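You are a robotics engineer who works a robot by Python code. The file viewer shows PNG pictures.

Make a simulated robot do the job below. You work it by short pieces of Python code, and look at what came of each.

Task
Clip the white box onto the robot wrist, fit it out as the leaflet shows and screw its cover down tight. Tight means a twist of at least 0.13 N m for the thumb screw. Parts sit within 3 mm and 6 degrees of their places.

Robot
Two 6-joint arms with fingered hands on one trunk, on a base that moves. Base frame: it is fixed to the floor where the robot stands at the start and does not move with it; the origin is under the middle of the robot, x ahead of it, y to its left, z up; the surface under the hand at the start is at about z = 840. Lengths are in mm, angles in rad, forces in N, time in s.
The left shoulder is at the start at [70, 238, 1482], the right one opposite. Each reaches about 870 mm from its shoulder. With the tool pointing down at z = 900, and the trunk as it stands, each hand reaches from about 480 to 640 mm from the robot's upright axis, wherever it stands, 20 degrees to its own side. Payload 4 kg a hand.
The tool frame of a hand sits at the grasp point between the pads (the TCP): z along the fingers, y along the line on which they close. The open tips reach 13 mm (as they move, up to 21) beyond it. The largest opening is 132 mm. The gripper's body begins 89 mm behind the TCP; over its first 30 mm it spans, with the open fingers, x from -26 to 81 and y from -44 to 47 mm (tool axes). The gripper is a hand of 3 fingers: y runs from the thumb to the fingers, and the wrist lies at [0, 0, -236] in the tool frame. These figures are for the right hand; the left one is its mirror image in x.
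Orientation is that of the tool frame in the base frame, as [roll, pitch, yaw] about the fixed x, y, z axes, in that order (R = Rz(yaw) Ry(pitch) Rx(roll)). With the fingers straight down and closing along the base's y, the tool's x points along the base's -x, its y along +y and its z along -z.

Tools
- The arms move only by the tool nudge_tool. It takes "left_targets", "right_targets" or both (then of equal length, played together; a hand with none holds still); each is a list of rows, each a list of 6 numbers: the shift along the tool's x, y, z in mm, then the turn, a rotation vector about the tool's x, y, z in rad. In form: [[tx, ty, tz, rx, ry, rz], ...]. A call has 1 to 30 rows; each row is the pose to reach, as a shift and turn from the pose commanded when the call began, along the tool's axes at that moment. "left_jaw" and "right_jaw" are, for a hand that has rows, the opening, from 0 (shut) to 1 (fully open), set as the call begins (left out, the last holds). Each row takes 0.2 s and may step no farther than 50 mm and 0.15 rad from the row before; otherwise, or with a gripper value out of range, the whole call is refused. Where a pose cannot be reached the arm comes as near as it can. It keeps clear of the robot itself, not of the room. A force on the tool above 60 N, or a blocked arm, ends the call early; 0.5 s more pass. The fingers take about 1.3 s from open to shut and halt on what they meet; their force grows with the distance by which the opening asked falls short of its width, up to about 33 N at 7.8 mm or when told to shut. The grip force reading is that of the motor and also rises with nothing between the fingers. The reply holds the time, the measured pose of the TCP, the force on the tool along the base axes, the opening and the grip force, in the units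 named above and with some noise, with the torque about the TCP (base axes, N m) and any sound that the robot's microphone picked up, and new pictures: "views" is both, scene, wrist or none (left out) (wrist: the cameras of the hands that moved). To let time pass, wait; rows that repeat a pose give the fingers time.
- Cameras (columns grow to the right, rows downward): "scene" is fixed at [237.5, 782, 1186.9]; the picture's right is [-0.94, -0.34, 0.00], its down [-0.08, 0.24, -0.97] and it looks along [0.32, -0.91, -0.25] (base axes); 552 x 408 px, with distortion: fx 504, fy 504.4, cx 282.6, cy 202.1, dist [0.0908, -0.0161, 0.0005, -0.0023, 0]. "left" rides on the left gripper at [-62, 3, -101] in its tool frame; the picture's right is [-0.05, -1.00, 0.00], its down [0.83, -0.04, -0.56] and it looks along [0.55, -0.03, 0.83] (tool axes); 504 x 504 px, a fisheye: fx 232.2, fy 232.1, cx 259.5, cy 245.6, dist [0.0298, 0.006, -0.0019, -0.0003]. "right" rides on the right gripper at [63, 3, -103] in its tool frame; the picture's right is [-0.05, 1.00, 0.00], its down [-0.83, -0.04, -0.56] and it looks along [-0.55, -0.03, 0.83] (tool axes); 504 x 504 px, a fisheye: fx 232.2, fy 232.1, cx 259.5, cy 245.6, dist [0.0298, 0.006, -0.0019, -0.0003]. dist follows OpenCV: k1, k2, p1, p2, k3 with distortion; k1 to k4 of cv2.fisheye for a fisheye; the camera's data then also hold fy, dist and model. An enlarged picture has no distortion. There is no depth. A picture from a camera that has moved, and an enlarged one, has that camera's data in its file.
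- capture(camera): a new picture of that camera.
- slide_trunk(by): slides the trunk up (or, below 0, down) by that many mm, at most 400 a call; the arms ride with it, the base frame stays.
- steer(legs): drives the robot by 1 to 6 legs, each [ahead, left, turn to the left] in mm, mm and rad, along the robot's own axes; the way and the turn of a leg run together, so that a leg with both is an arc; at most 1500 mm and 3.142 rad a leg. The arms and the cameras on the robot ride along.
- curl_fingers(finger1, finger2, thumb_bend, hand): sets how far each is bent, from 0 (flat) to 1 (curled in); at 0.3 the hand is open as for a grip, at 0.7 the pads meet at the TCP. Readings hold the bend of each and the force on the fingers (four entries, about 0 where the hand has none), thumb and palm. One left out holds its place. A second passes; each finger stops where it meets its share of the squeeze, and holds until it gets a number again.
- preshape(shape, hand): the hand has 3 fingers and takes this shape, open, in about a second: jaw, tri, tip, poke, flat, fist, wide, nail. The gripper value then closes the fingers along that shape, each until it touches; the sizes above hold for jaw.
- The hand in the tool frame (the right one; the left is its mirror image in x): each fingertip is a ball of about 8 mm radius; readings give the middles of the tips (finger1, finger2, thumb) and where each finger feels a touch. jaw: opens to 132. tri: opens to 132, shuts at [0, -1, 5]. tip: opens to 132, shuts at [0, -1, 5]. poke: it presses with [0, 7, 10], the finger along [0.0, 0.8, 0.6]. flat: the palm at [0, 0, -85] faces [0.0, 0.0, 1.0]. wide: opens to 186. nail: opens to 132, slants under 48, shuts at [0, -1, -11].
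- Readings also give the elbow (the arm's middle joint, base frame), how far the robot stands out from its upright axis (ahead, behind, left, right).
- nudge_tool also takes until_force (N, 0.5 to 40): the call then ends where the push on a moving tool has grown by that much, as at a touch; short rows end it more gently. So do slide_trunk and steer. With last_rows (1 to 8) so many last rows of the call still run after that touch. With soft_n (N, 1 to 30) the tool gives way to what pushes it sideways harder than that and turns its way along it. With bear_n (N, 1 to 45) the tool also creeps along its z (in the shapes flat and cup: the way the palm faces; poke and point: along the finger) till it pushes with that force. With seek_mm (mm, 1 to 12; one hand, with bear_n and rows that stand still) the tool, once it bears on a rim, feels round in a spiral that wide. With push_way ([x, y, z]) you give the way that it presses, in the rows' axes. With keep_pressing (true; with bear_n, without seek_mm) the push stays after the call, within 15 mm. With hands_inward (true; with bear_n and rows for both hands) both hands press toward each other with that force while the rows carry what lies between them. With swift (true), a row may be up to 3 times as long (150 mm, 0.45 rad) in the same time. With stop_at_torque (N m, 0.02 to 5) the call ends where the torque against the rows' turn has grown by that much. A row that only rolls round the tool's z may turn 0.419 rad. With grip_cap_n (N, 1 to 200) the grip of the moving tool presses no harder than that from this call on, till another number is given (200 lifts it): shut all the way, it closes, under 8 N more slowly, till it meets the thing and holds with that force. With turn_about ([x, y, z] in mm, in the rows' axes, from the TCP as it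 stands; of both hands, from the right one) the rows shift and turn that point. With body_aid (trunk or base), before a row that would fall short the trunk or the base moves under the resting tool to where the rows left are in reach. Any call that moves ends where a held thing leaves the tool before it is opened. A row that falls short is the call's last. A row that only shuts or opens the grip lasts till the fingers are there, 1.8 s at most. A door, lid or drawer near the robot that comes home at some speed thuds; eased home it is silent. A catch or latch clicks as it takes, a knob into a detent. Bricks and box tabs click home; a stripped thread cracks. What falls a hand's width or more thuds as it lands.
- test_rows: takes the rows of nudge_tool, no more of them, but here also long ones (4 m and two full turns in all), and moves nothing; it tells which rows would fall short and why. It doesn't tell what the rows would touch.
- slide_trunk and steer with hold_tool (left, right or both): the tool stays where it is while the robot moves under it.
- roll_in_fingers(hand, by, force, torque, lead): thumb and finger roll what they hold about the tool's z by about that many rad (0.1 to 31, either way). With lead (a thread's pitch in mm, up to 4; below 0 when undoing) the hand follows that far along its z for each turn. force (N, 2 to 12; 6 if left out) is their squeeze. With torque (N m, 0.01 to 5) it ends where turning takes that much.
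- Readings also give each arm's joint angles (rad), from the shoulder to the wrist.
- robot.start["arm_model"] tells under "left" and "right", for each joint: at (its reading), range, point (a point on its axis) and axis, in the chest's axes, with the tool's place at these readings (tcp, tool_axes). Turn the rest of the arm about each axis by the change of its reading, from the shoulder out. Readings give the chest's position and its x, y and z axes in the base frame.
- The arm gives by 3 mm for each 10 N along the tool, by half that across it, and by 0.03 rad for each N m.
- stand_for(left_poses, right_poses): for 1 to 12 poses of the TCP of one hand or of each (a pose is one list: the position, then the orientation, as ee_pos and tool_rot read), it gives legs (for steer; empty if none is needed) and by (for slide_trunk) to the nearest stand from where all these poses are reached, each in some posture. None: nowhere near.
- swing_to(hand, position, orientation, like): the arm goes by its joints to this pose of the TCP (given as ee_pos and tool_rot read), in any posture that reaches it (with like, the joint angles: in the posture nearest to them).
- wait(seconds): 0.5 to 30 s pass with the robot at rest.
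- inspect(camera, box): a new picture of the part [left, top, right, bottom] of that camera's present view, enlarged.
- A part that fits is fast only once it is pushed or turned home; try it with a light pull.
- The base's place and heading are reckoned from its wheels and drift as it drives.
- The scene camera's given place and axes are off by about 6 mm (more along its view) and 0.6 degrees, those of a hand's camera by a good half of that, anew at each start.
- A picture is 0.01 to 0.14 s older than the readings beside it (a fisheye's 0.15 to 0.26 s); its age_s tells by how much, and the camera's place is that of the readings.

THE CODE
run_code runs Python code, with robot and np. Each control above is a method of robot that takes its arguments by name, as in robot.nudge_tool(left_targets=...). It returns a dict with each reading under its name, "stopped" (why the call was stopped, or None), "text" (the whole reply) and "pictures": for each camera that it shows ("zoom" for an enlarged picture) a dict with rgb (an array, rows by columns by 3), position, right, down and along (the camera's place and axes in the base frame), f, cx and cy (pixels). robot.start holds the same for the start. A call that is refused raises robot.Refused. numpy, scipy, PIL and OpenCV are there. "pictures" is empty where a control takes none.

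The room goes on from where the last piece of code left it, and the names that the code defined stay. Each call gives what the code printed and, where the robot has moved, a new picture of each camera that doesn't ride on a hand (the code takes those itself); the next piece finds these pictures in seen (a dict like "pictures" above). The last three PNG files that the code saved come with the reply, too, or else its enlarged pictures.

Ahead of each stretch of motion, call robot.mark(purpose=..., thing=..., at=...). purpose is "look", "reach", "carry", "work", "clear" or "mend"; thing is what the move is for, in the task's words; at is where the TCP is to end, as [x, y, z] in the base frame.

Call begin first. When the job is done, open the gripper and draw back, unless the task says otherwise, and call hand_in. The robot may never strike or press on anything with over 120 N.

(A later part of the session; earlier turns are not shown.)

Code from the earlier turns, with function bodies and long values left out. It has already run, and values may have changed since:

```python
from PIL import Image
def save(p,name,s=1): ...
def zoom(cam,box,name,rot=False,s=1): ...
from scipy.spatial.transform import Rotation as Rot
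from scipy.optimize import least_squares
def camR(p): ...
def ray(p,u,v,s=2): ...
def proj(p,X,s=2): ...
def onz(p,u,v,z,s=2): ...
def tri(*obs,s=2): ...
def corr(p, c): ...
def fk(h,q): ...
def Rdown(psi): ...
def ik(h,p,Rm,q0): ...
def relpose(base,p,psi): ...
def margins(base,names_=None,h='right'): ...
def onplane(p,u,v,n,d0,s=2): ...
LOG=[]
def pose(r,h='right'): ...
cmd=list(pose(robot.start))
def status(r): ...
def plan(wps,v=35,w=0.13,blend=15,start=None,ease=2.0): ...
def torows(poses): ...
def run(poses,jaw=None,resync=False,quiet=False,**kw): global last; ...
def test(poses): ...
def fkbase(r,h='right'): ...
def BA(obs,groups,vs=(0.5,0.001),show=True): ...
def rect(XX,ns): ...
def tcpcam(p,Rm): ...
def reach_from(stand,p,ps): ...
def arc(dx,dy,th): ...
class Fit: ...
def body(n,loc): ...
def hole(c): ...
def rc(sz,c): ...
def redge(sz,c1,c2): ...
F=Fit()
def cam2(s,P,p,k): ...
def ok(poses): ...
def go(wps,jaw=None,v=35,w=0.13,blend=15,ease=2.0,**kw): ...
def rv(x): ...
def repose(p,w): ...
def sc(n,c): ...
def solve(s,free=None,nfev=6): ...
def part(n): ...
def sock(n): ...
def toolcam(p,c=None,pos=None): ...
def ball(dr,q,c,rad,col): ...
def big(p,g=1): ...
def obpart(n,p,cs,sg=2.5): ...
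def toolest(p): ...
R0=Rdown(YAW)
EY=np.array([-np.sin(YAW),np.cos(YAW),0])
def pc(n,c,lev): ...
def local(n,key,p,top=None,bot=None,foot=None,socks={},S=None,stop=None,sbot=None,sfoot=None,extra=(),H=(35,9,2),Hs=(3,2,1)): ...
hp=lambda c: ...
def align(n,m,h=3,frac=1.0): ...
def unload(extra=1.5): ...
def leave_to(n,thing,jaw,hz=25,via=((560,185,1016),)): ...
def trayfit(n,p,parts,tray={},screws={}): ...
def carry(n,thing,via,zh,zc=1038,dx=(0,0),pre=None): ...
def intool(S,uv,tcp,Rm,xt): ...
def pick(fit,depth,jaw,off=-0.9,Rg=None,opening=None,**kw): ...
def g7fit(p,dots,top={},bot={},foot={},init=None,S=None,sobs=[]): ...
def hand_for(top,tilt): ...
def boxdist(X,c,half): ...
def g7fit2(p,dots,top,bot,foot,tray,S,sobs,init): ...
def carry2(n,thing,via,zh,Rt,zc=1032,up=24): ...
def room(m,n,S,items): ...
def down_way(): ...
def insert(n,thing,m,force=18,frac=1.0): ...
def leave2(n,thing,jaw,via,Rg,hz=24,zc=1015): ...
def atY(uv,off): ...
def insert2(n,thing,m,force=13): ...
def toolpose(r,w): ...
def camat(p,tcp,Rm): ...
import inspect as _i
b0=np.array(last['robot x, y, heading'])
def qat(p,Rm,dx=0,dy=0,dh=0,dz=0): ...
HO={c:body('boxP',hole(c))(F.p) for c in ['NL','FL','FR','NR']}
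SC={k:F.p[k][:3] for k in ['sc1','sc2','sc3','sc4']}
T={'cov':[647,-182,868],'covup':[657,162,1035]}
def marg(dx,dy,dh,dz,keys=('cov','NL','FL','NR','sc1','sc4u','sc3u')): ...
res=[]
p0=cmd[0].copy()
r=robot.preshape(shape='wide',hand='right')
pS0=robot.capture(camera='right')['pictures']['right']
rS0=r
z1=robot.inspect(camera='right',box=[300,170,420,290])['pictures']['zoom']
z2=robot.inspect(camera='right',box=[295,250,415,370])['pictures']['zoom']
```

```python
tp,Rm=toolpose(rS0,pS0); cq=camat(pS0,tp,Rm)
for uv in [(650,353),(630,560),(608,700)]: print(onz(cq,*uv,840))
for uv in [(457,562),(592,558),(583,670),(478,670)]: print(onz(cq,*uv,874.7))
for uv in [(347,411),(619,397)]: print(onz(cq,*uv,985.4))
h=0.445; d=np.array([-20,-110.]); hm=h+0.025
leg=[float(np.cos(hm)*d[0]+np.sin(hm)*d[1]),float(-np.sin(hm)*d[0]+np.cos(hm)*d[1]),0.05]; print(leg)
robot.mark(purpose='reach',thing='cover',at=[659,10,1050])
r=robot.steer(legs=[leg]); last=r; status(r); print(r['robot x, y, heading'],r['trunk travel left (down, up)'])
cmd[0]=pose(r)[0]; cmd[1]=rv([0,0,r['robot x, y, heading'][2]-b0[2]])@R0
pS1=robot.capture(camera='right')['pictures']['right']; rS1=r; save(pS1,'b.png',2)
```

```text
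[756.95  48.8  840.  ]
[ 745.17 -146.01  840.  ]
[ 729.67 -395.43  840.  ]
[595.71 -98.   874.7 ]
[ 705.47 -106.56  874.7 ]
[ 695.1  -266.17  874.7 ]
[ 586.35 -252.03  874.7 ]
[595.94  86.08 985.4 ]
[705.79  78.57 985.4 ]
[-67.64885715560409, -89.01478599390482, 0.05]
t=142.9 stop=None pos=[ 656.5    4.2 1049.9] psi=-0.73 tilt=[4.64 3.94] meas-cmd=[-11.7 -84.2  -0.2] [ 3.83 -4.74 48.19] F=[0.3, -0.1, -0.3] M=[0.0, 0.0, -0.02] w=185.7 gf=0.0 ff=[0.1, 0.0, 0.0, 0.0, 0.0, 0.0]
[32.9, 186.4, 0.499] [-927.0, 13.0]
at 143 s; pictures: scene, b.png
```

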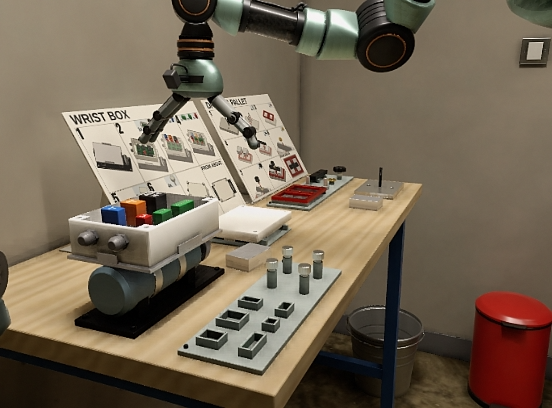

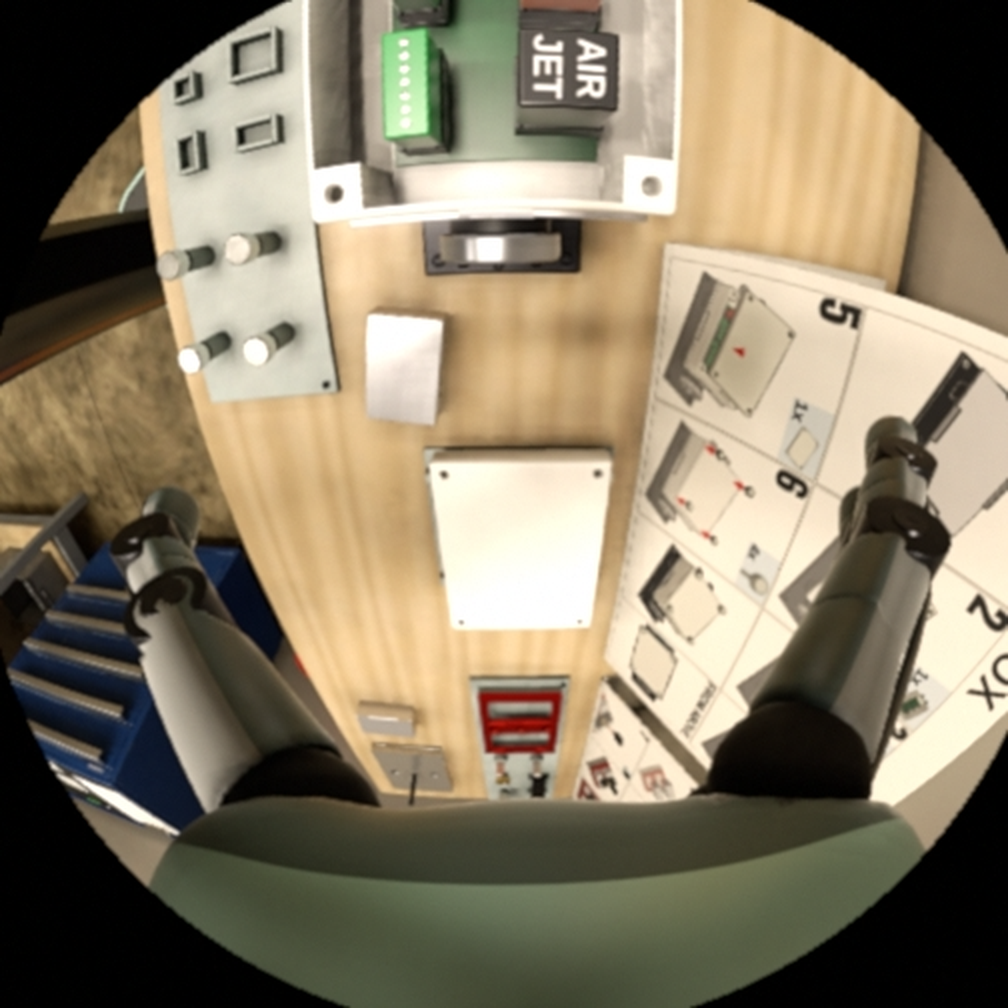

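```python
za=zoom('right',[150,60,350,130],'a.png',s=2)
zb=zoom('right',[205,215,315,325],'b.png',s=2)
zc=zoom('right',[70,100,180,210],'c.png',s=2)
print(za['rgb'].shape,zb['rgb'].shape)
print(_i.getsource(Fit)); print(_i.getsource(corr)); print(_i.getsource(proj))
```

```text
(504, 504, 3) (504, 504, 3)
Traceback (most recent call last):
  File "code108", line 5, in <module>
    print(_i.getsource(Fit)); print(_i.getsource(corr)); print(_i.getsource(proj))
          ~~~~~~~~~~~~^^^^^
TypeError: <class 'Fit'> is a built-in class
at 143 s; pictures: a.png, b.png, c.png
```

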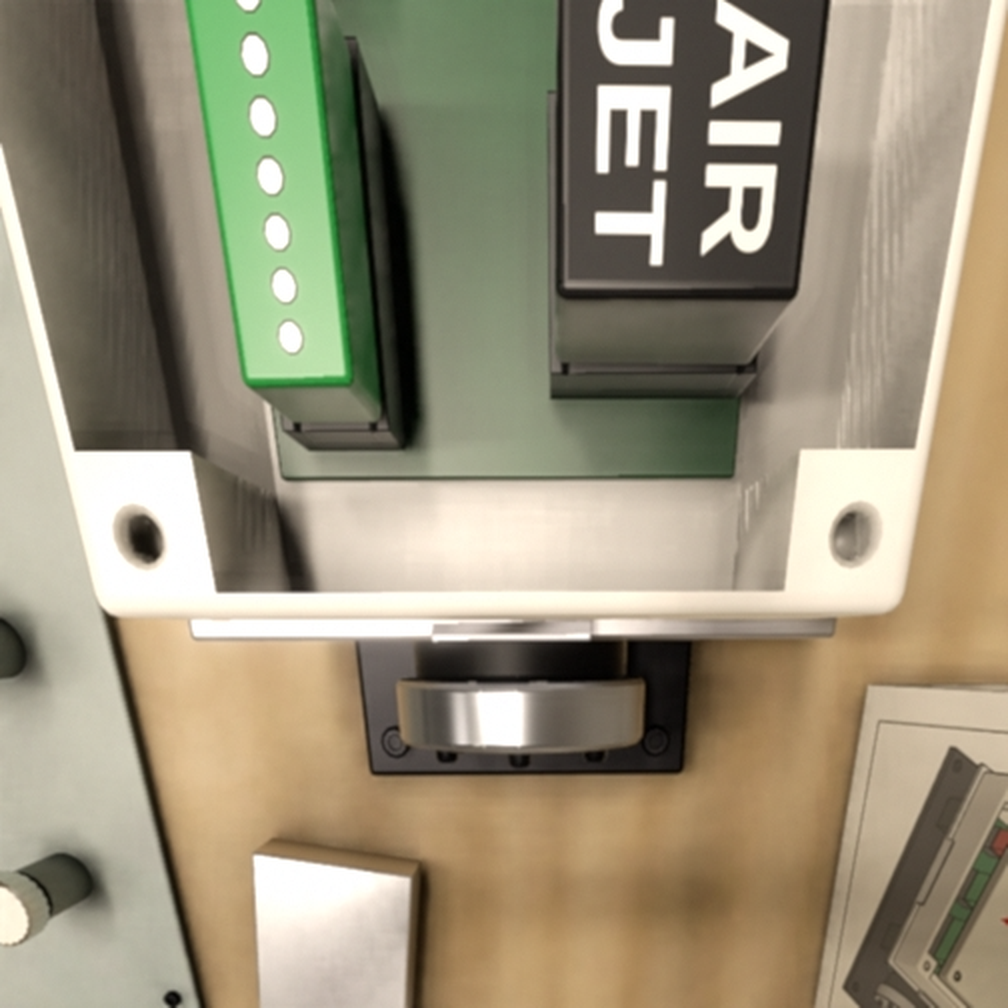

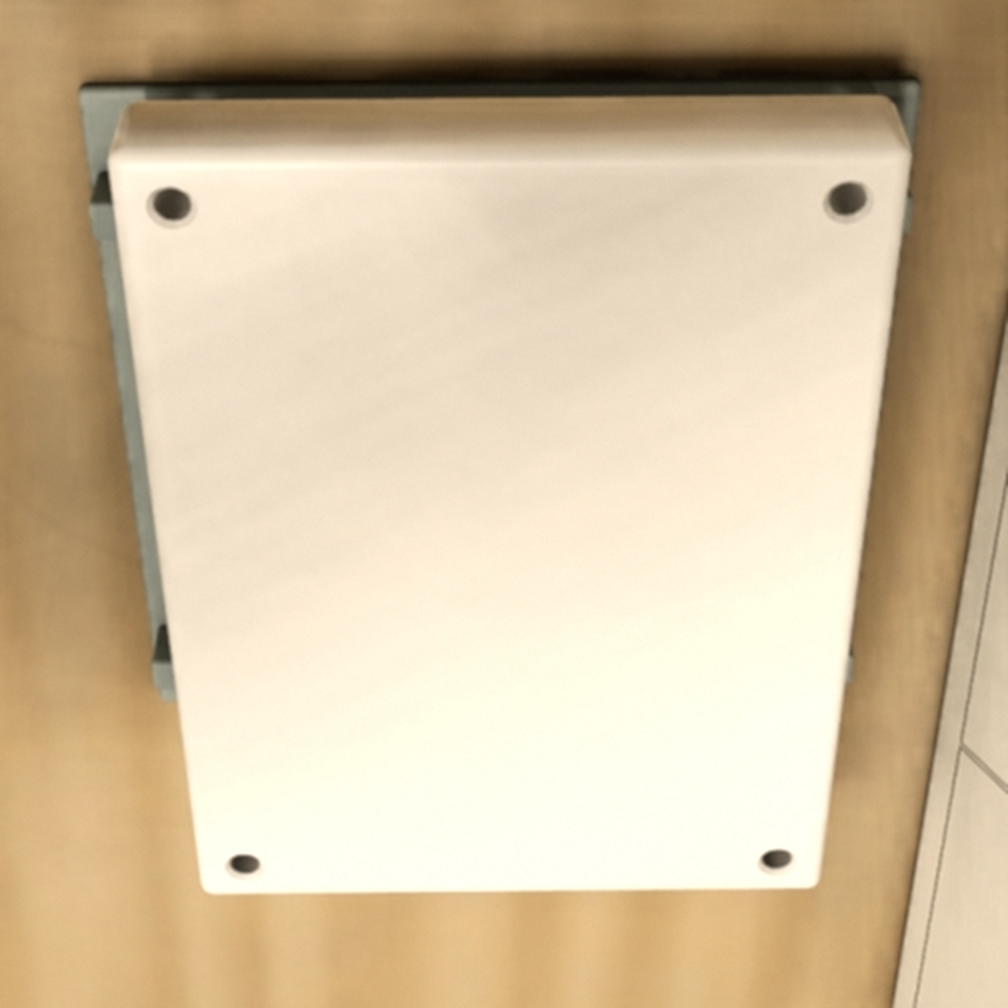

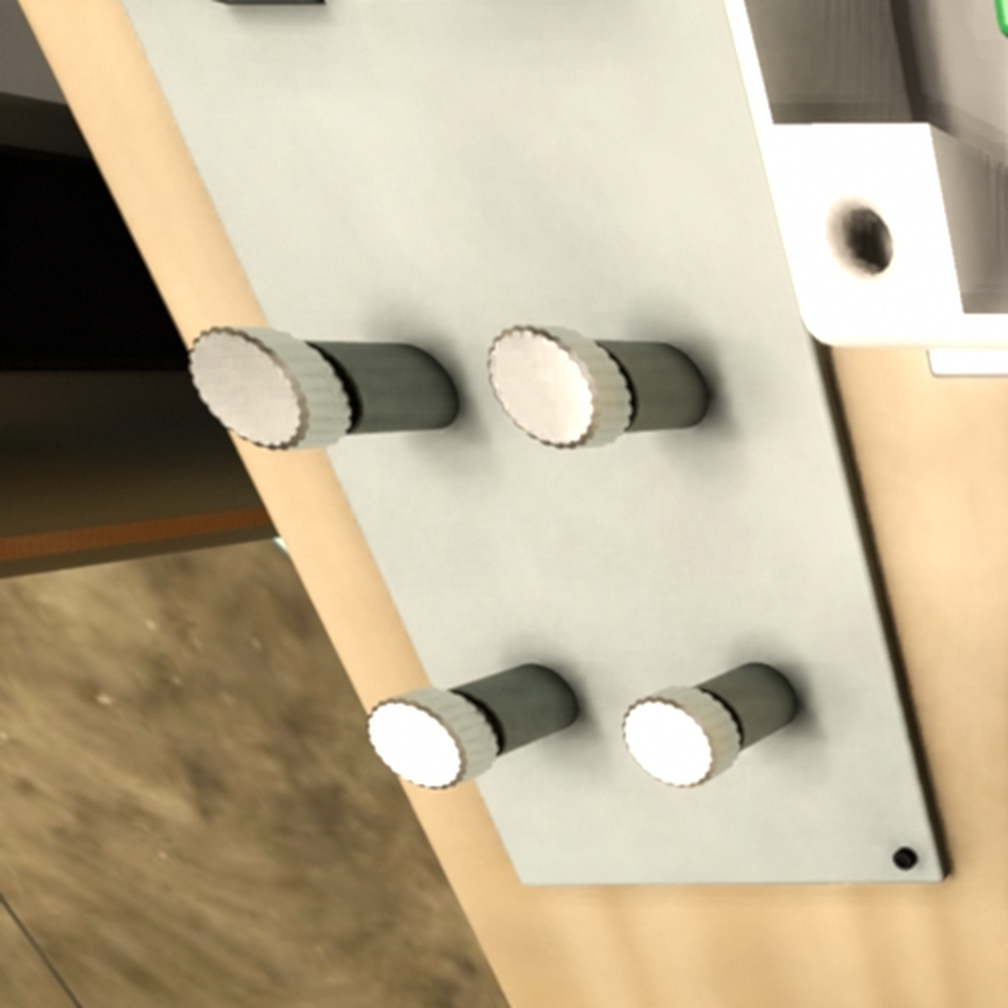

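```python
def zp(z,w,u,v):
    o,d=ray(z,u,v); return proj(w,o+100*d)[0]
OFF=np.zeros(4)   # model = Rz(yaw)(reading - c) + c + d , c=(650,100)
def tomodel(p,Rm):
    Rz=rv([0,0,OFF[3]]); c=np.array([650,100,0.]); return Rz@(p-c)+c+OFF[:3],Rz@Rm
def locate(r,w,obs,sp=(1.2,1.2,.8),sr=(.002,.002,.002),extra=None,verbose=True):
    tp,Rm=tomodel(*toolpose(r,w))
    def cam(x): return camat(w,tp+x[:3],rv(x[3:6])@Rm)
    def f(x):
        q=cam(x); return np.r_[np.concatenate([(proj(q,X)[0]-uv)/sg for X,uv,sg in obs]),x[:3]/sp,x[3:6]/sr]
    s=least_squares(f,np.zeros(6),x_scale=[1,1,1,.003,.003,.003])
    if verbose: print('res',s.fun[:-6].round(1),'dx',s.x[:3],s.x[3:]*1000)
    return tp+s.x[:3],rv(s.x[3:])@Rm,cam(s.x)
CV={c:body('cover',hole(c))(F.p) for c in HO}; print(CV)
obs=[(HO['NR'],zp(za,pS1,139,537),.6),(HO['FR'],zp(za,pS1,856,535),.6)]
cvo={'NL':(171,206),'FL':(849,201),'FR':(777,860),'NR':(243,865)}
obs+=[(CV[c],zp(zb,pS1,*uv),.8) for c,uv in cvo.items()]
tp1,Rm1,cq1=locate(rS1,pS1,obs,sp=(8,8,.8),sr=(.002,.002,.015))
print(tp1,toolpose(rS1,pS1)[0])
for c,uv in cvo.items(): print(c,onz(cq1,*zp(zb,pS1,*uv),874.7)-CV[c])
sco={'sc1':(541,385),'sc3':(246,386),'sc2':(667,741),'sc4':(416,744)}
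for k,uv in sco.items(): print(k,onz(cq1,*zp(zc,pS1,*uv),892.7),SC[k])
print('thickness',[onplane(cq1,*zp(zb,pS1,510,v),EY,EY@CV['NL']+10) for v in (160,98)])
```

```text
{'NL': array([596.94, -98.98, 874.73]), 'FL': array([ 706.74, -105.56,  874.73]), 'FR': array([ 697.17, -265.27,  874.73]), 'NR': array([ 587.37, -258.69,  874.73])}
res [ 0.4  0.1 -0.2 -0.2 -0.  -0.  -0.5  0.1 -0.2  0.2  0.4  0. ] dx [-0.09  2.66 -0.55] [-0.69  0.14 -1.02]
[ 656.92    7.75 1050.81] [ 657.02    5.09 1051.36]
NL [ 0.   -0.02 -0.03]
FL [ 0.32  0.02 -0.03]
FR [ 0.11  0.23 -0.03]
NR [-0.3   0.01 -0.03]
sc1 [495.99  77.63 892.7 ] [496.43  77.19 892.66]
sc3 [441.06  81.   892.7 ] [441.54  80.24 892.64]
sc2 [491.91  12.69 892.7 ] [492.37  11.78 892.67]
sc4 [437.19  15.66 892.7 ] [437.59  15.74 892.61]
thickness [array([652.55, -92.36, 877.66]), array([652.77, -92.37, 857.21])]
at 143 s; pictures: none, as the robot has not moved
```

```python
OFF[:]=[-0.1,2.6,-0.2,-0.001]
RO=np.array([-.7,.7,1.3])
def mpose(r):
    p,Rm=pose(r); return tomodel(p+RO,Rm)
def status(r):
    p,Rm=mpose(r); dp=p-cmd[0]; dr=Rot.from_matrix(Rm@cmd[1].T).as_rotvec()
    print(f"t={r['t']} stop={r['stopped']} pos={p} psi={np.degrees(np.arctan2(Rm[1,1],Rm[0,1])):.2f} tilt={Rm[:2,2]*1000} meas-cmd={dp} {dr*1000} F={r['right_wrist_force']} M={r['right_moment']} w={r['right_grip_width']} gf={r['right_finger_force']} ff={r['right_finger forces']}")
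    for l in r['text'].split('\n'):
        k=l.split(':')[0]
        if not (k.startswith(('left_','right_','robot x','stands out','chest','trunk travel')) or k=='t'): print('   >',l)
def run(poses,jaw=None,resync=False,quiet=False,**kw):
    global last
    if jaw is not None: kw['right_jaw']=float(jaw)
    r=robot.nudge_tool(right_targets=torows(poses),**kw); last=r
    cmd[0],cmd[1]=np.array(poses[-1][0],float),poses[-1][1]
    if not quiet: status(r)
    if r['stopped'] or resync or 'bear_n' in kw or 'soft_n' in kw: cmd[0]=mpose(r)[0]
    LOG.append(r); return r
cmd[0]=tp1.copy(); cmd[1]=Rm1.copy()
print(Rot.from_matrix(Rm1@R0.T).as_rotvec())
cc=np.array([647.06,-182.12,874.7])
robot.mark(purpose='reach',thing='cover',at=[647,-185,871])
r=go([(np.r_[cc[:2]+[0,25],975],R0),(np.r_[cc[:2],925],R0),(np.r_[cc[:2],872],R0)],jaw=0.81,v=34,blend=14,ease=2.5,views='wrist')
w=r['pictures']['right']; save(w,'b.png',2); print(r['right_fingertips'])
z=zoom('scene',[195,175,315,265],'a.png',s=2)
```

```text
[ 0.   -0.    0.05]
t=145.8 stop=None pos=[ 646.52 -179.5   871.5 ] psi=-3.37 tilt=[0.65 0.96] meas-cmd=[-0.54  2.62 -0.5 ] [ 0.96 -0.65  2.2 ] F=[0.6, -1.0, -0.6] M=[-0.01, 0.0, -0.02] w=147.7 gf=0.0 ff=[0.1, 0.0, 0.0, 0.1, 0.0, 0.0]
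   > right joints allow a turn about the tool's z of: [2.967, -2.967]
[[11.7, 84.0, 0.6], [-12.7, 83.5, -0.5], [-0.2, -85.2, -1.1]]
at 146 s; pictures: scene, b.png, a.png
```

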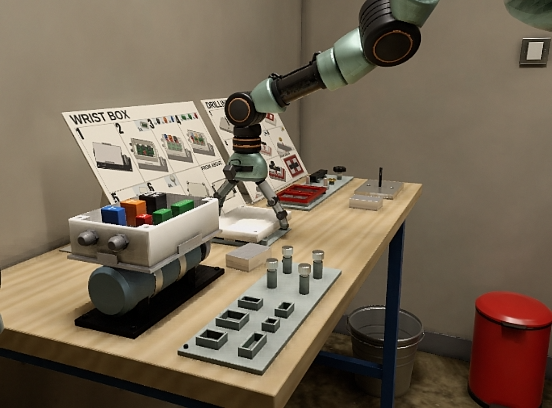

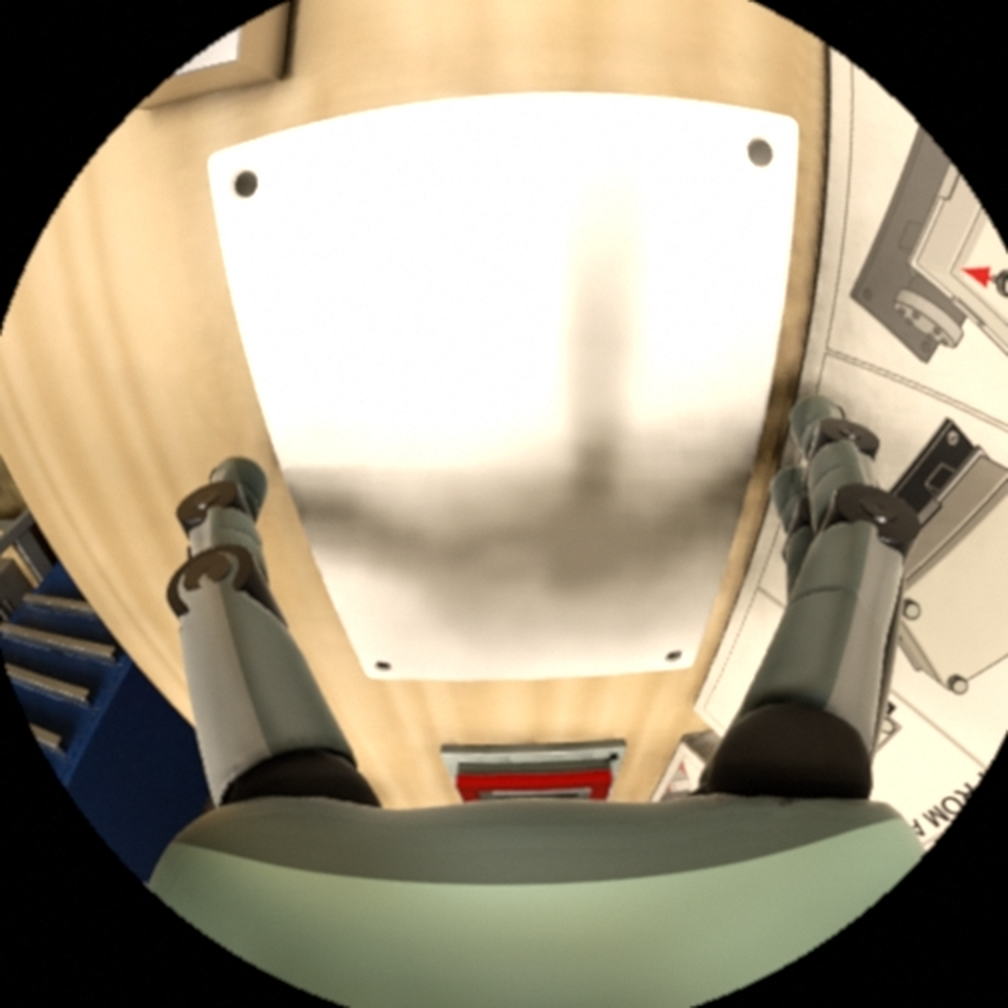

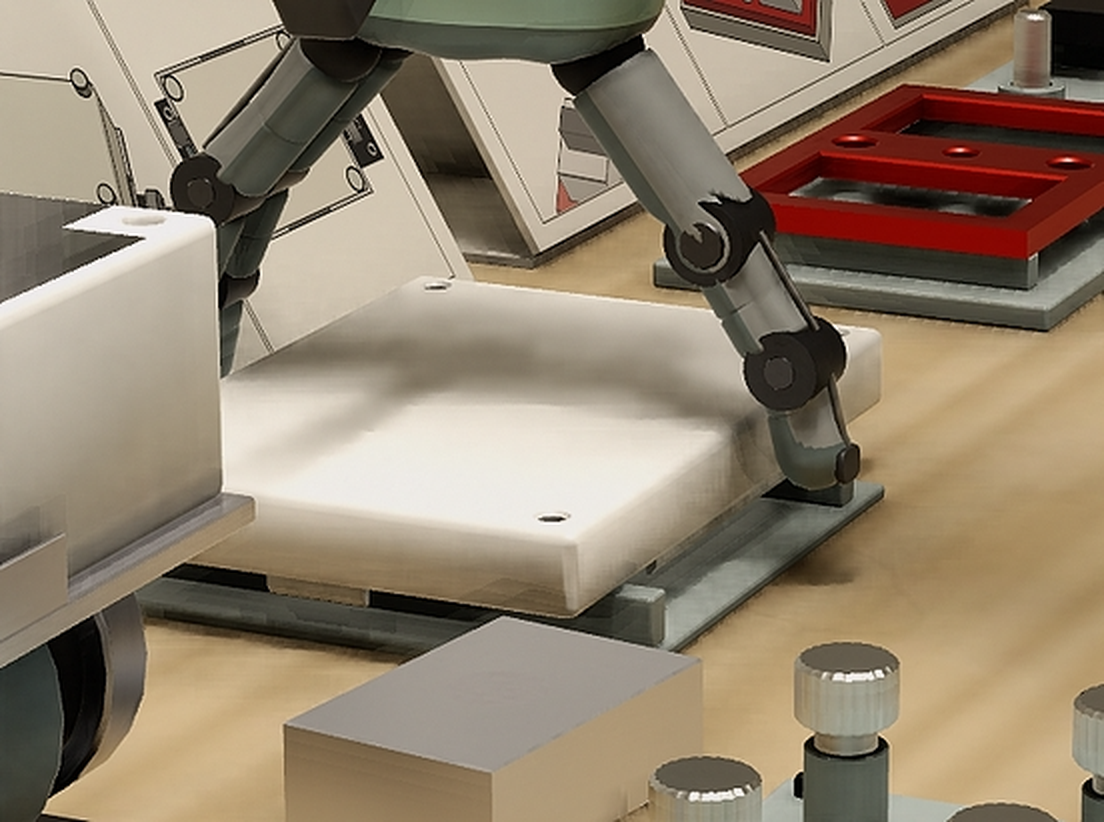

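```python
cvo={'NL':(246,183),'FL':(760,152),'FR':(674,656),'NR':(383,665)}
tp,Rm,cq=locate(r,w,[(CV[c],np.array(uv,float),1) for c,uv in cvo.items()],sp=(2,2,1))
print(tp)
cmd[0]=tp.copy()
t=np.r_[cc[:2],870]
r=run([((tp+t)/2,R0),(t,R0),(t,R0),(t,R0)],jaw=0.6,grip_cap_n=28,views='wrist')
w=r['pictures']['right']; save(w,'b.png',2); print(r['right_fingertips'],r.get('right_touch'))
z=zoom('scene',[195,175,315,265],'a.png',s=2)
```

```text
res [-0.8  0.2  0.3  0.2  0.2 -0.8  0.7 -0.1] dx [ 2.13 -0.85  0.09] [1.45 0.43 1.7 ]
[ 648.47 -180.41  871.98]
t=147.0 stop=None pos=[ 645.02 -181.7   871.6 ] psi=-3.48 tilt=[-2.59  0.16] meas-cmd=[-2.04  0.42  1.6 ] [0.16 2.59 0.2 ] F=[0.3, 0.1, 1.0] M=[0.02, 0.11, 0.01] w=123.9 gf=28.4 ff=[14.9, 14.1, 0.0, 0.0, 29.7, 0.0]
   > right joints allow a turn about the tool's z of: [2.967, -2.967]
[[11.4, 65.9, 5.5], [-11.3, 66.5, 6.0], [0.3, -76.0, 2.7]] [[11.9, 60.9, 5.3], [-11.9, 61.3, 3.5], [0.2, -69.4, -6.9]]
at 147 s; pictures: scene, b.png, a.png
```

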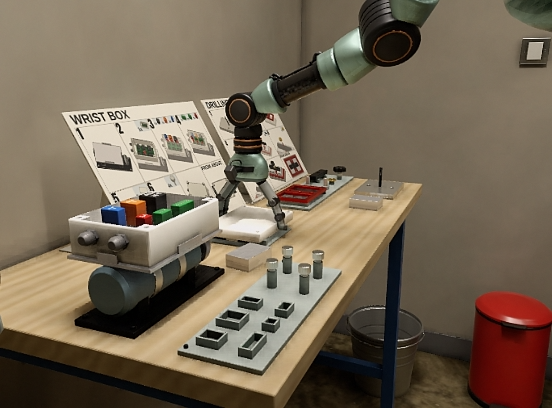

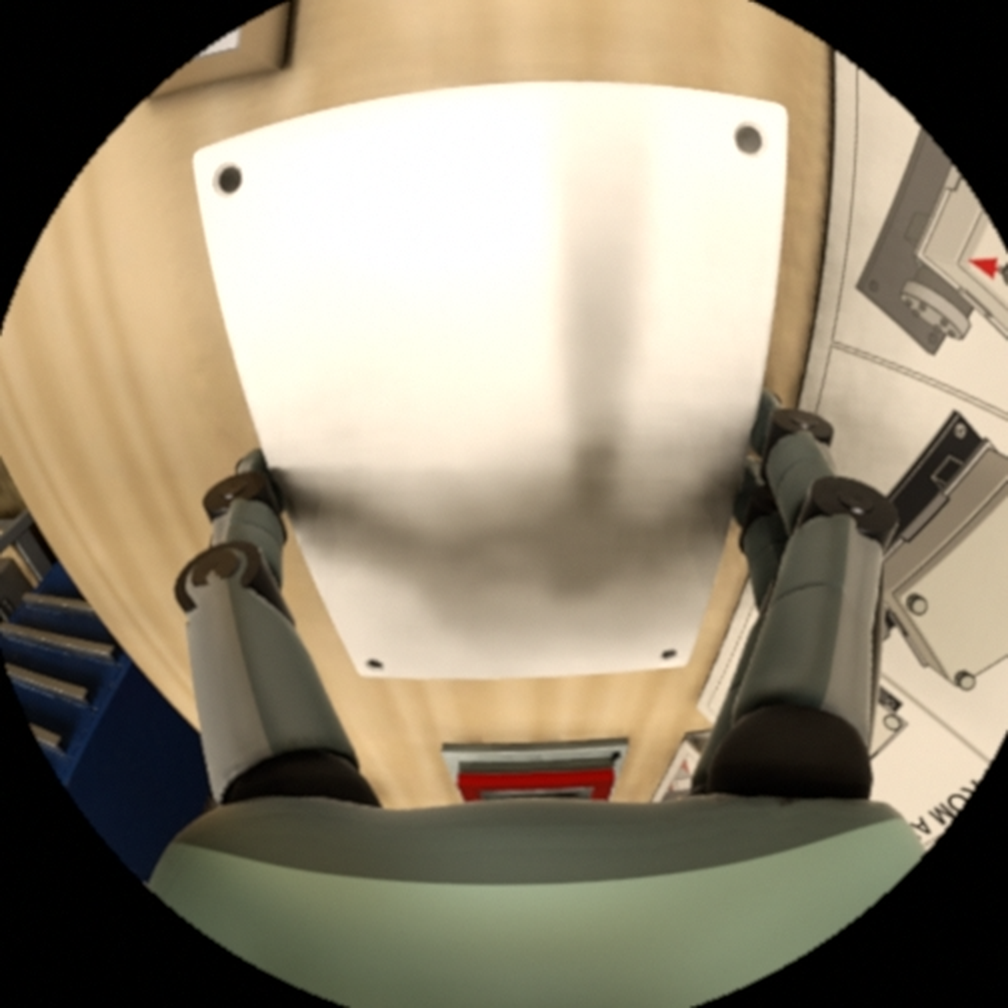

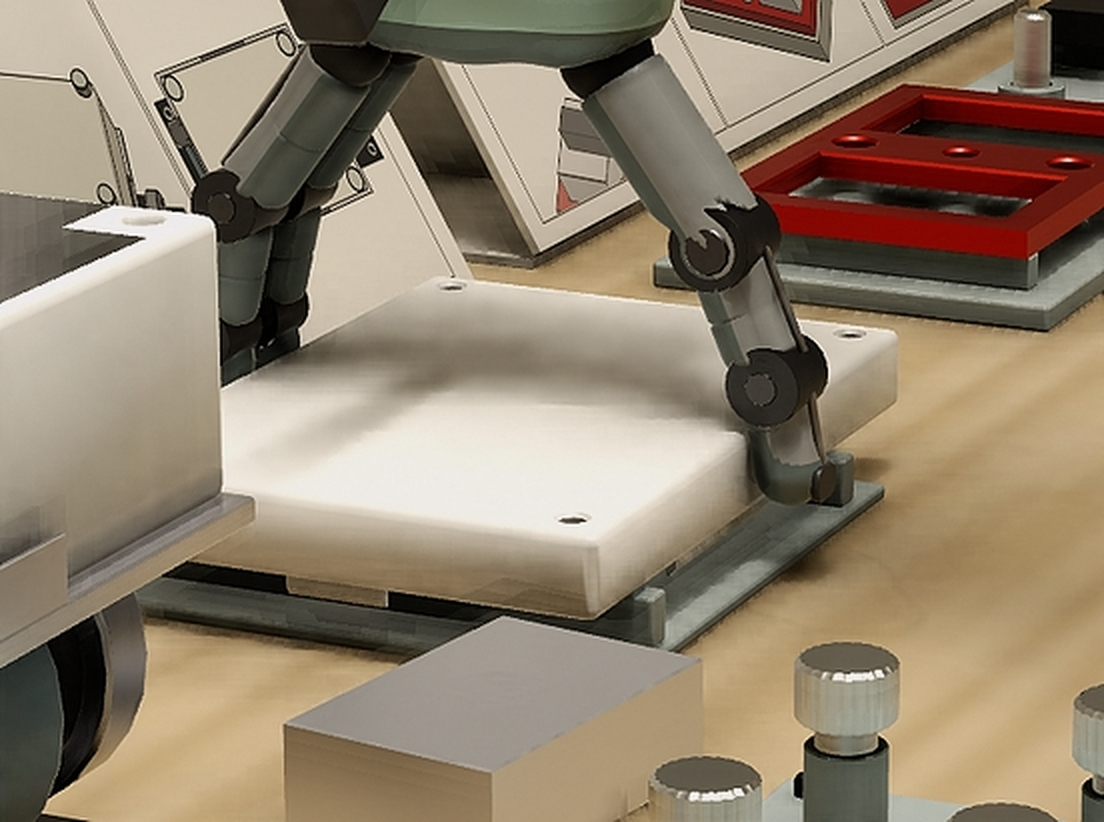

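```python
def inhand(w,uvs,prior=None):
    q=camat(w,np.zeros(3),np.eye(3))
    def pts(x): 
        Rc=rv(x[3:])@np.array([[0,1,0],[1,0,0],[0,0,-1.]])
        return {c:x[:3]+Rc@np.array(hole(c),float) for c in uvs},Rc
    def f(x):
        P,_=pts(x); return np.concatenate([proj(q,P[c])[0]-np.array(uvs[c]) for c in uvs])
    s=least_squares(f,np.array([0,0,-3,0,0,0.])); print('in hand',s.x[:3],s.x[3:]*1000,'res',s.fun.round(1))
    return s.x[:3],pts(s.x)[1]
print(hole('NL'))
ih=inhand(w,{'NL':(229,178),'FL':(748,139),'FR':(669,654),'NR':(375,664)})
bc=F.p['boxP'][:3].copy(); print(bc)
p0=cmd[0].copy(); tgt=bc-R0@ih[0]; tgt[2]=1026
robot.mark(purpose='carry',thing='cover',at=[float(round(tgt[0])),float(round(tgt[1])),999])
r=go([(p0+[0,0,40],R0),(np.array([652,-150,1000.]),R0),(np.array([655,-60,1038.]),R0),(np.r_[tgt[:2]+[0,-25],1034],R0),(tgt,R0)],v=32,blend=16,ease=3,views='wrist')
w=r['pictures']['right']; save(w,'b.png',2); print(r['right_fingertips'],r.get('right_touch'))
z=zoom('scene',[55,155,235,290],'a.png',s=2)
```

```text
[-55, 80, 0]
in hand [ 0.45 -4.33 -3.7 ] [ 4.58 -2.61 -0.13] res [ 0.2  0.2  0.1 -0.2 -0.2 -0.1 -0.2  0.1]
[656.91 162.54 985.37]
t=151.5 stop=None pos=[ 659.76  162.59 1025.5 ] psi=-3.31 tilt=[ 1.59 -0.09] meas-cmd=[-1.45  0.76 -0.5 ] [-0.09 -1.59  3.2 ] F=[-0.6, -0.7, -1.8] M=[0.0, -0.03, 0.03] w=122.3 gf=28.1 ff=[15.0, 13.9, 0.0, 0.0, 28.7, 0.0]
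   > right joints allow a turn about the tool's z of: [2.443, -3.491]
[[11.7, 66.5, 5.2], [-11.3, 66.5, 6.0], [0.3, -76.0, 2.7]] [[12.8, 61.0, 4.7], [-11.5, 61.2, 3.5], [0.0, -68.9, -6.3]]
at 152 s; pictures: scene, b.png, a.png
```

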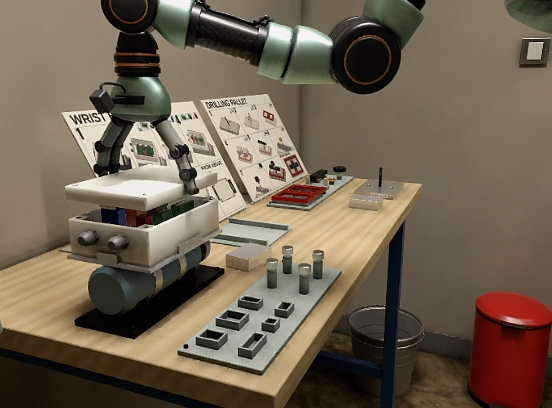

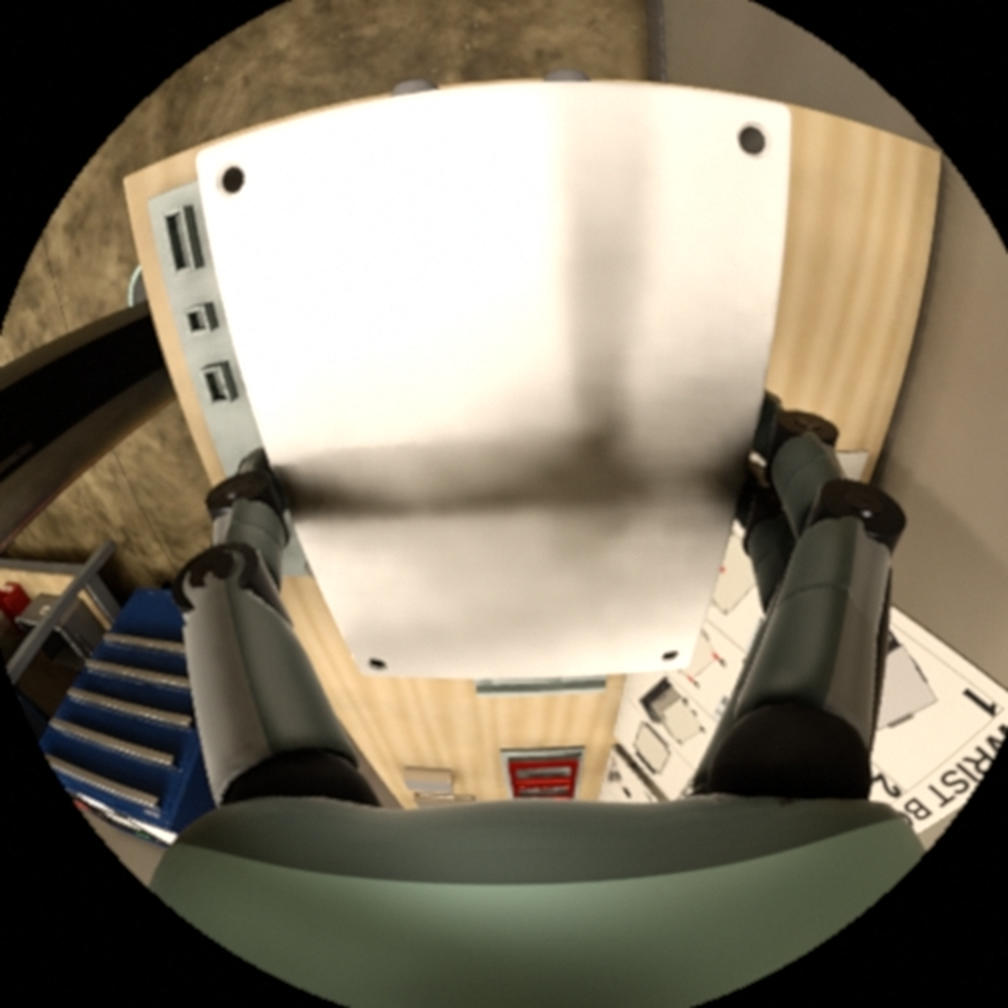

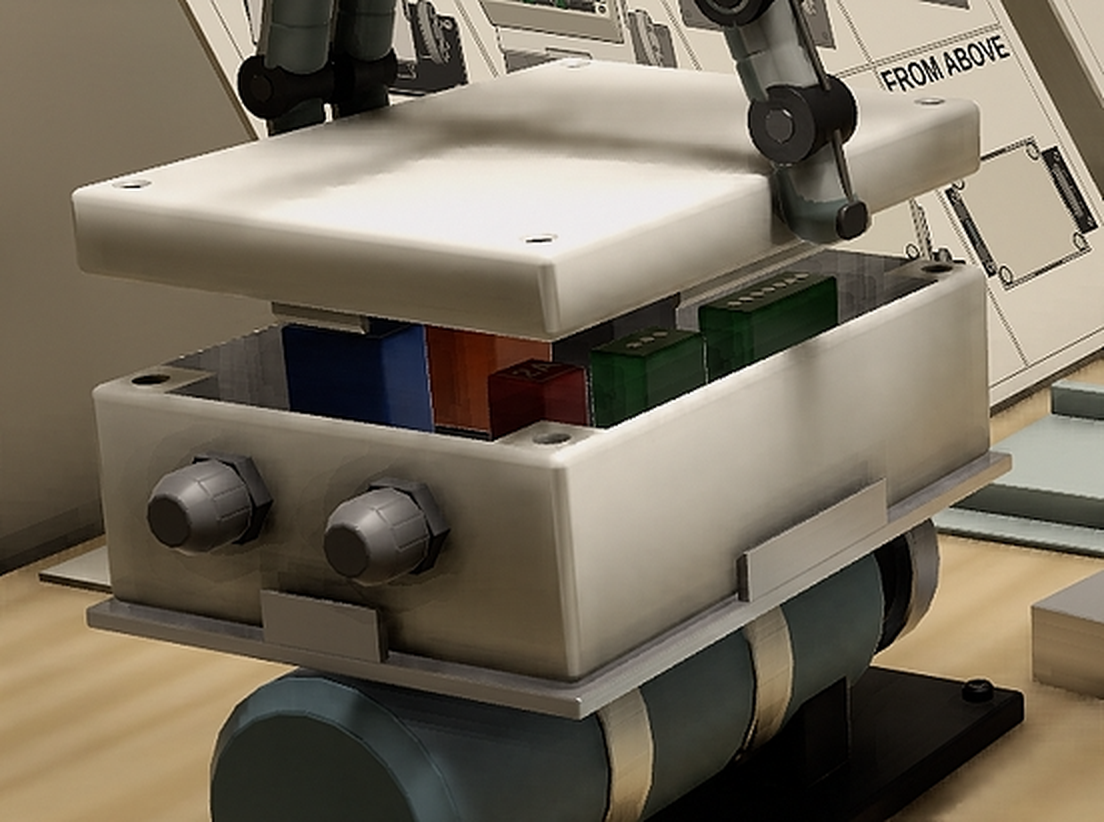

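```python
ih=inhand(w,{'NL':(232,178),'FL':(751,140),'FR':(670,655),'NR':(377,664)})
tp,Rm=tomodel(*toolpose(r,w)); c0=tp+Rm@ih[0]; Rc0=Rm@ih[1]
print('by arm',c0-bc,Rot.from_matrix(Rc0@rv([0,0,F.p['boxP'][3]]).T).as_rotvec()*1000)
cs=F.cam(F.p,z,'S')
bo={'FL':(150,379),'NL':(552,437),'NR':(937,268)}
eb=np.array([proj(cs,HO[c])[0]-uv for c,uv in bo.items()]); print(eb); bias=eb.mean(0)
co={'FL':(132,184),'NL':(540,238),'NR':(930,101),'FR':(574,63)}
def fitcover(cs,co,c0,Rc0,bias=0,sp=1.0,sr=.004,sg=1.5):
    def f(x): return np.r_[np.concatenate([(proj(cs,c0+x[:3]+rv(x[3:])@Rc0@np.array(hole(c),float))[0]-bias-uv)/sg for c,uv in co.items()]),x[:3]/sp,x[3:]/sr]
    s=least_squares(f,np.zeros(6),x_scale=[1,1,1,.003,.003,.003]); c1=c0+s.x[:3]; R1=rv(s.x[3:])@Rc0
    print('cover-box',c1-bc,Rot.from_matrix(R1@rv([0,0,F.p['boxP'][3]]).T).as_rotvec()*1000,'res',(s.fun[:-6]*sg).round(1)); return c1,R1
c1,R1=fitcover(cs,co,c0,Rc0,bias); _=fitcover(cs,co,c0,Rc0,bias,sp=10,sr=.02)
z2=zoom('scene',[70,185,160,250],'a.png',s=2)
```

```text
in hand [ 0.27 -3.78 -3.72] [-0.62 -3.12  0.08] res [ 0.1  0.3  0.1 -0.1  0.3 -0.2 -0.6 -0. ]
by arm [-0.63  0.82 43.93] [-4.33 -2.49  1.89]
[[ 0.26  0.3 ]
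 [-1.28  1.6 ]
 [-0.1   0.43]]
cover-box [-0.15  0.4  44.59] [-2.19 -8.46  4.45] res [-0.9  1.4 -0.3 -0.6  1.2 -1.   0.4  0.6]
cover-box [ 0.87 -1.02 44.25] [ -1.98 -12.64   5.11] res [ 0.   0.1 -0.1 -0.1  0.1 -0.1 -0.1  0. ]
at 152 s; pictures: a.png
```

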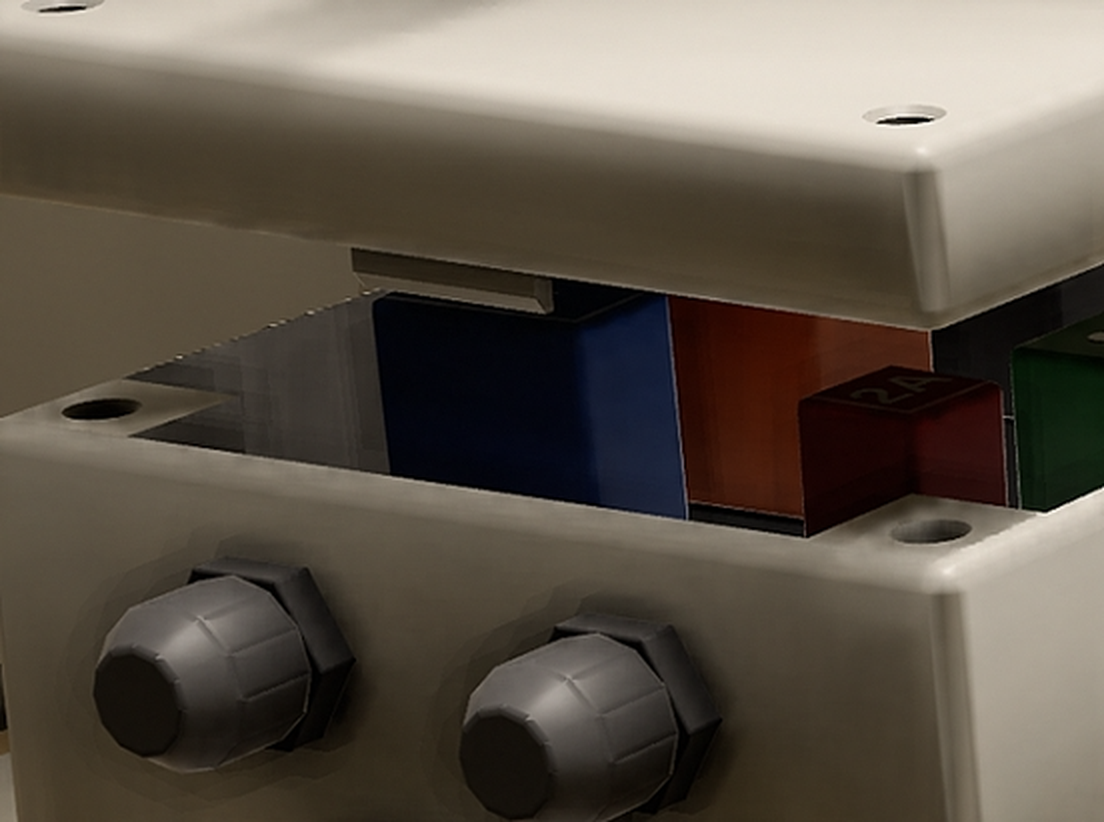

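```python
p0=cmd[0].copy(); Rn=rv([.002,.008,-.004])@R0
d=np.array([0,-0.1,0.])
pp=[(p0+d+[0,0,-h],Rn) for h in (5,10,15,19,22,24.5,27,29,31)]
r=run(pp,until_force=5,views='wrist'); w=r['pictures']['right']; save(w,'b.png',2); print(r['right_fingertips'],r.get('right_touch'))
z=zoom('scene',[55,155,235,290],'a.png',s=2)
```

```text
t=153.7 stop=stopped in row 8 (right hand): the force on the tool changed by as much as was asked; the commanded pose now lies on the row's line, as far along as the tool got pos=[ 659.36  162.29 1001.4 ] psi=-3.94 tilt=[-6.71 -1.54] meas-cmd=[-1.85  0.56  6.4 ] [-3.59 -1.28 -3.79] F=[2.9, 0.6, 0.2] M=[0.02, 0.01, 0.07] w=121.4 gf=28.5 ff=[15.5, 13.4, 0.1, 0.1, 26.4, 0.0]
   > right joints allow a turn about the tool's z of: [2.443, -3.491]
   > stopped in row 8 (right hand): the force on the tool changed by as much as was asked; the commanded pose now lies on the row's line, as far along as the tool got
[[12.4, 64.9, 5.0], [-12.3, 64.9, 5.7], [0.6, -76.8, 2.8]] [[12.1, 59.8, 5.0], [-11.5, 60.2, 5.2], [0.3, -69.5, -5.5]]
at 154 s; pictures: scene, b.png, a.png
```

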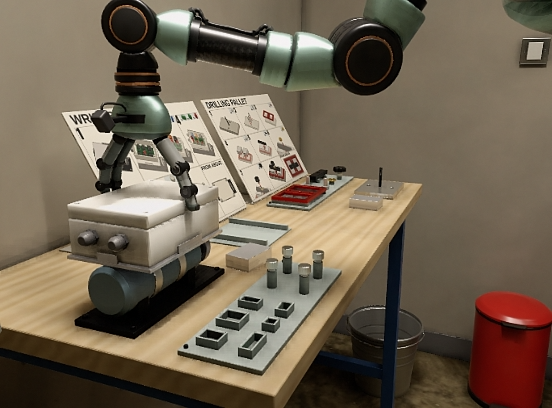

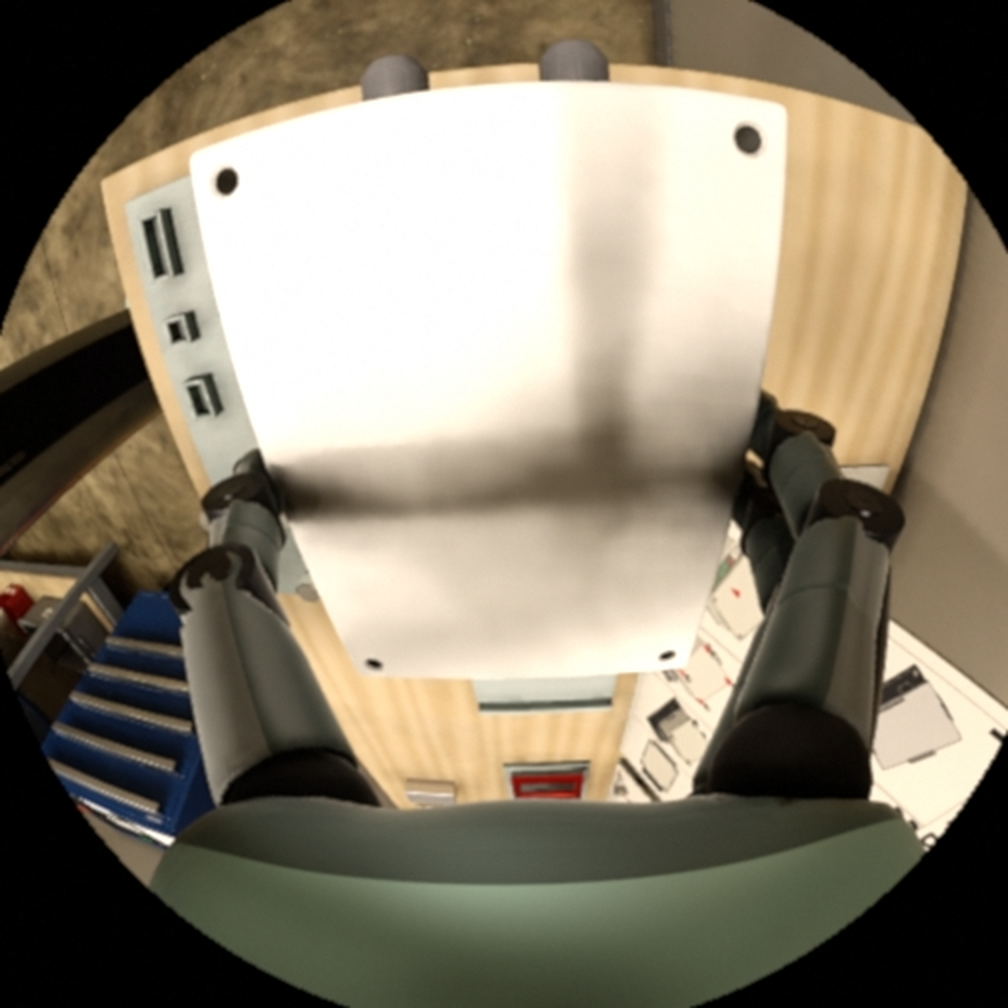

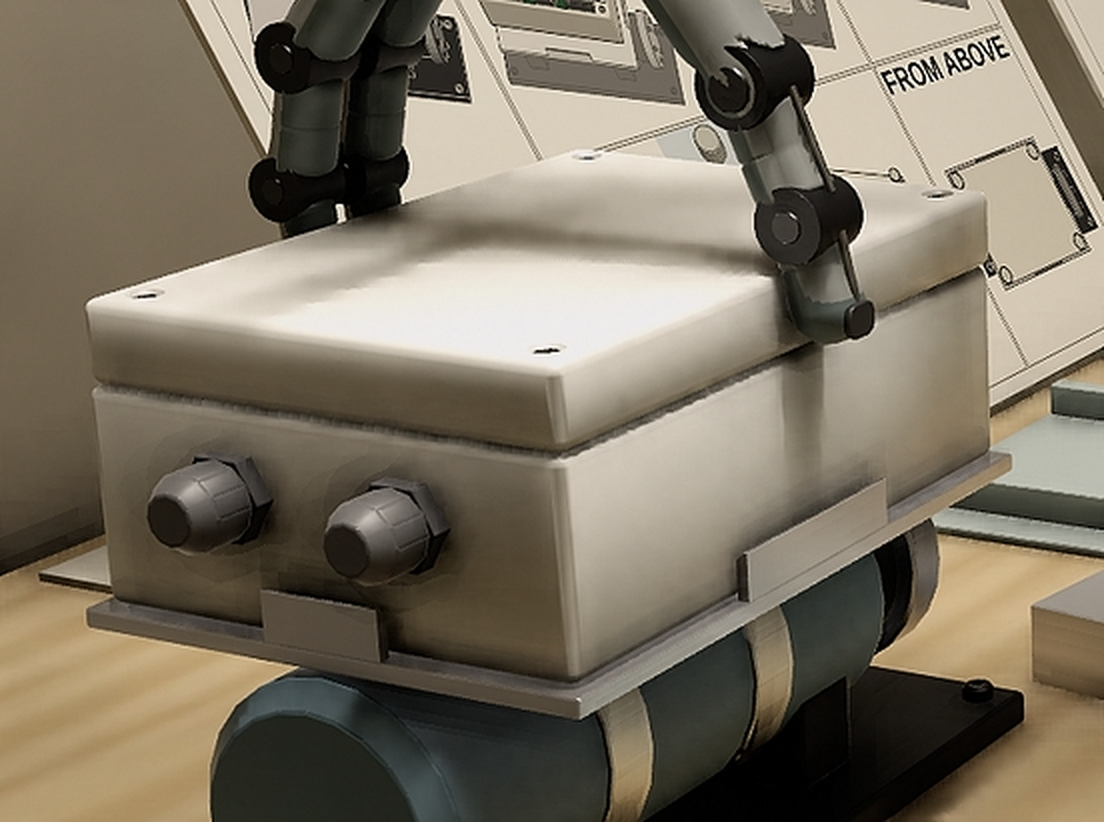

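```python
p0=cmd[0].copy()
robot.mark(purpose='work',thing='cover',at=[660,162,999])
r=run([(p0+[.7,0,0],Rn)]+[(p0+[1.4,0,0],Rn)]*4,bear_n=12,push_way=down_way(),views='wrist'); w=r['pictures']['right']; print(r['right_fingertips'],r.get('right_touch'))
z=zoom('scene',[55,155,235,290],'a.png',s=2)
z2=zoom('scene',[110,195,190,255],'b.png',s=2)
```

```text
t=154.9 stop=None pos=[ 661.46  163.59 1000.  ] psi=-3.71 tilt=[-3.71 -1.76] meas-cmd=[ 0.7  1.3 -1.4] [-3.78 -4.28  0.21] F=[0.6, 0.7, 11.3] M=[-0.01, 0.03, 0.03] w=121.4 gf=28.4 ff=[14.3, 12.3, 0.0, 0.0, 27.2, 0.1]
   > right joints allow a turn about the tool's z of: [2.443, -3.491]
[[11.6, 64.3, 5.0], [-12.0, 64.4, 5.8], [-0.4, -78.2, 1.9]] [[12.1, 59.7, 4.8], [-12.0, 59.9, 6.0], [0.2, -69.4, -7.6]]
at 155 s; pictures: scene, a.png, b.png
```

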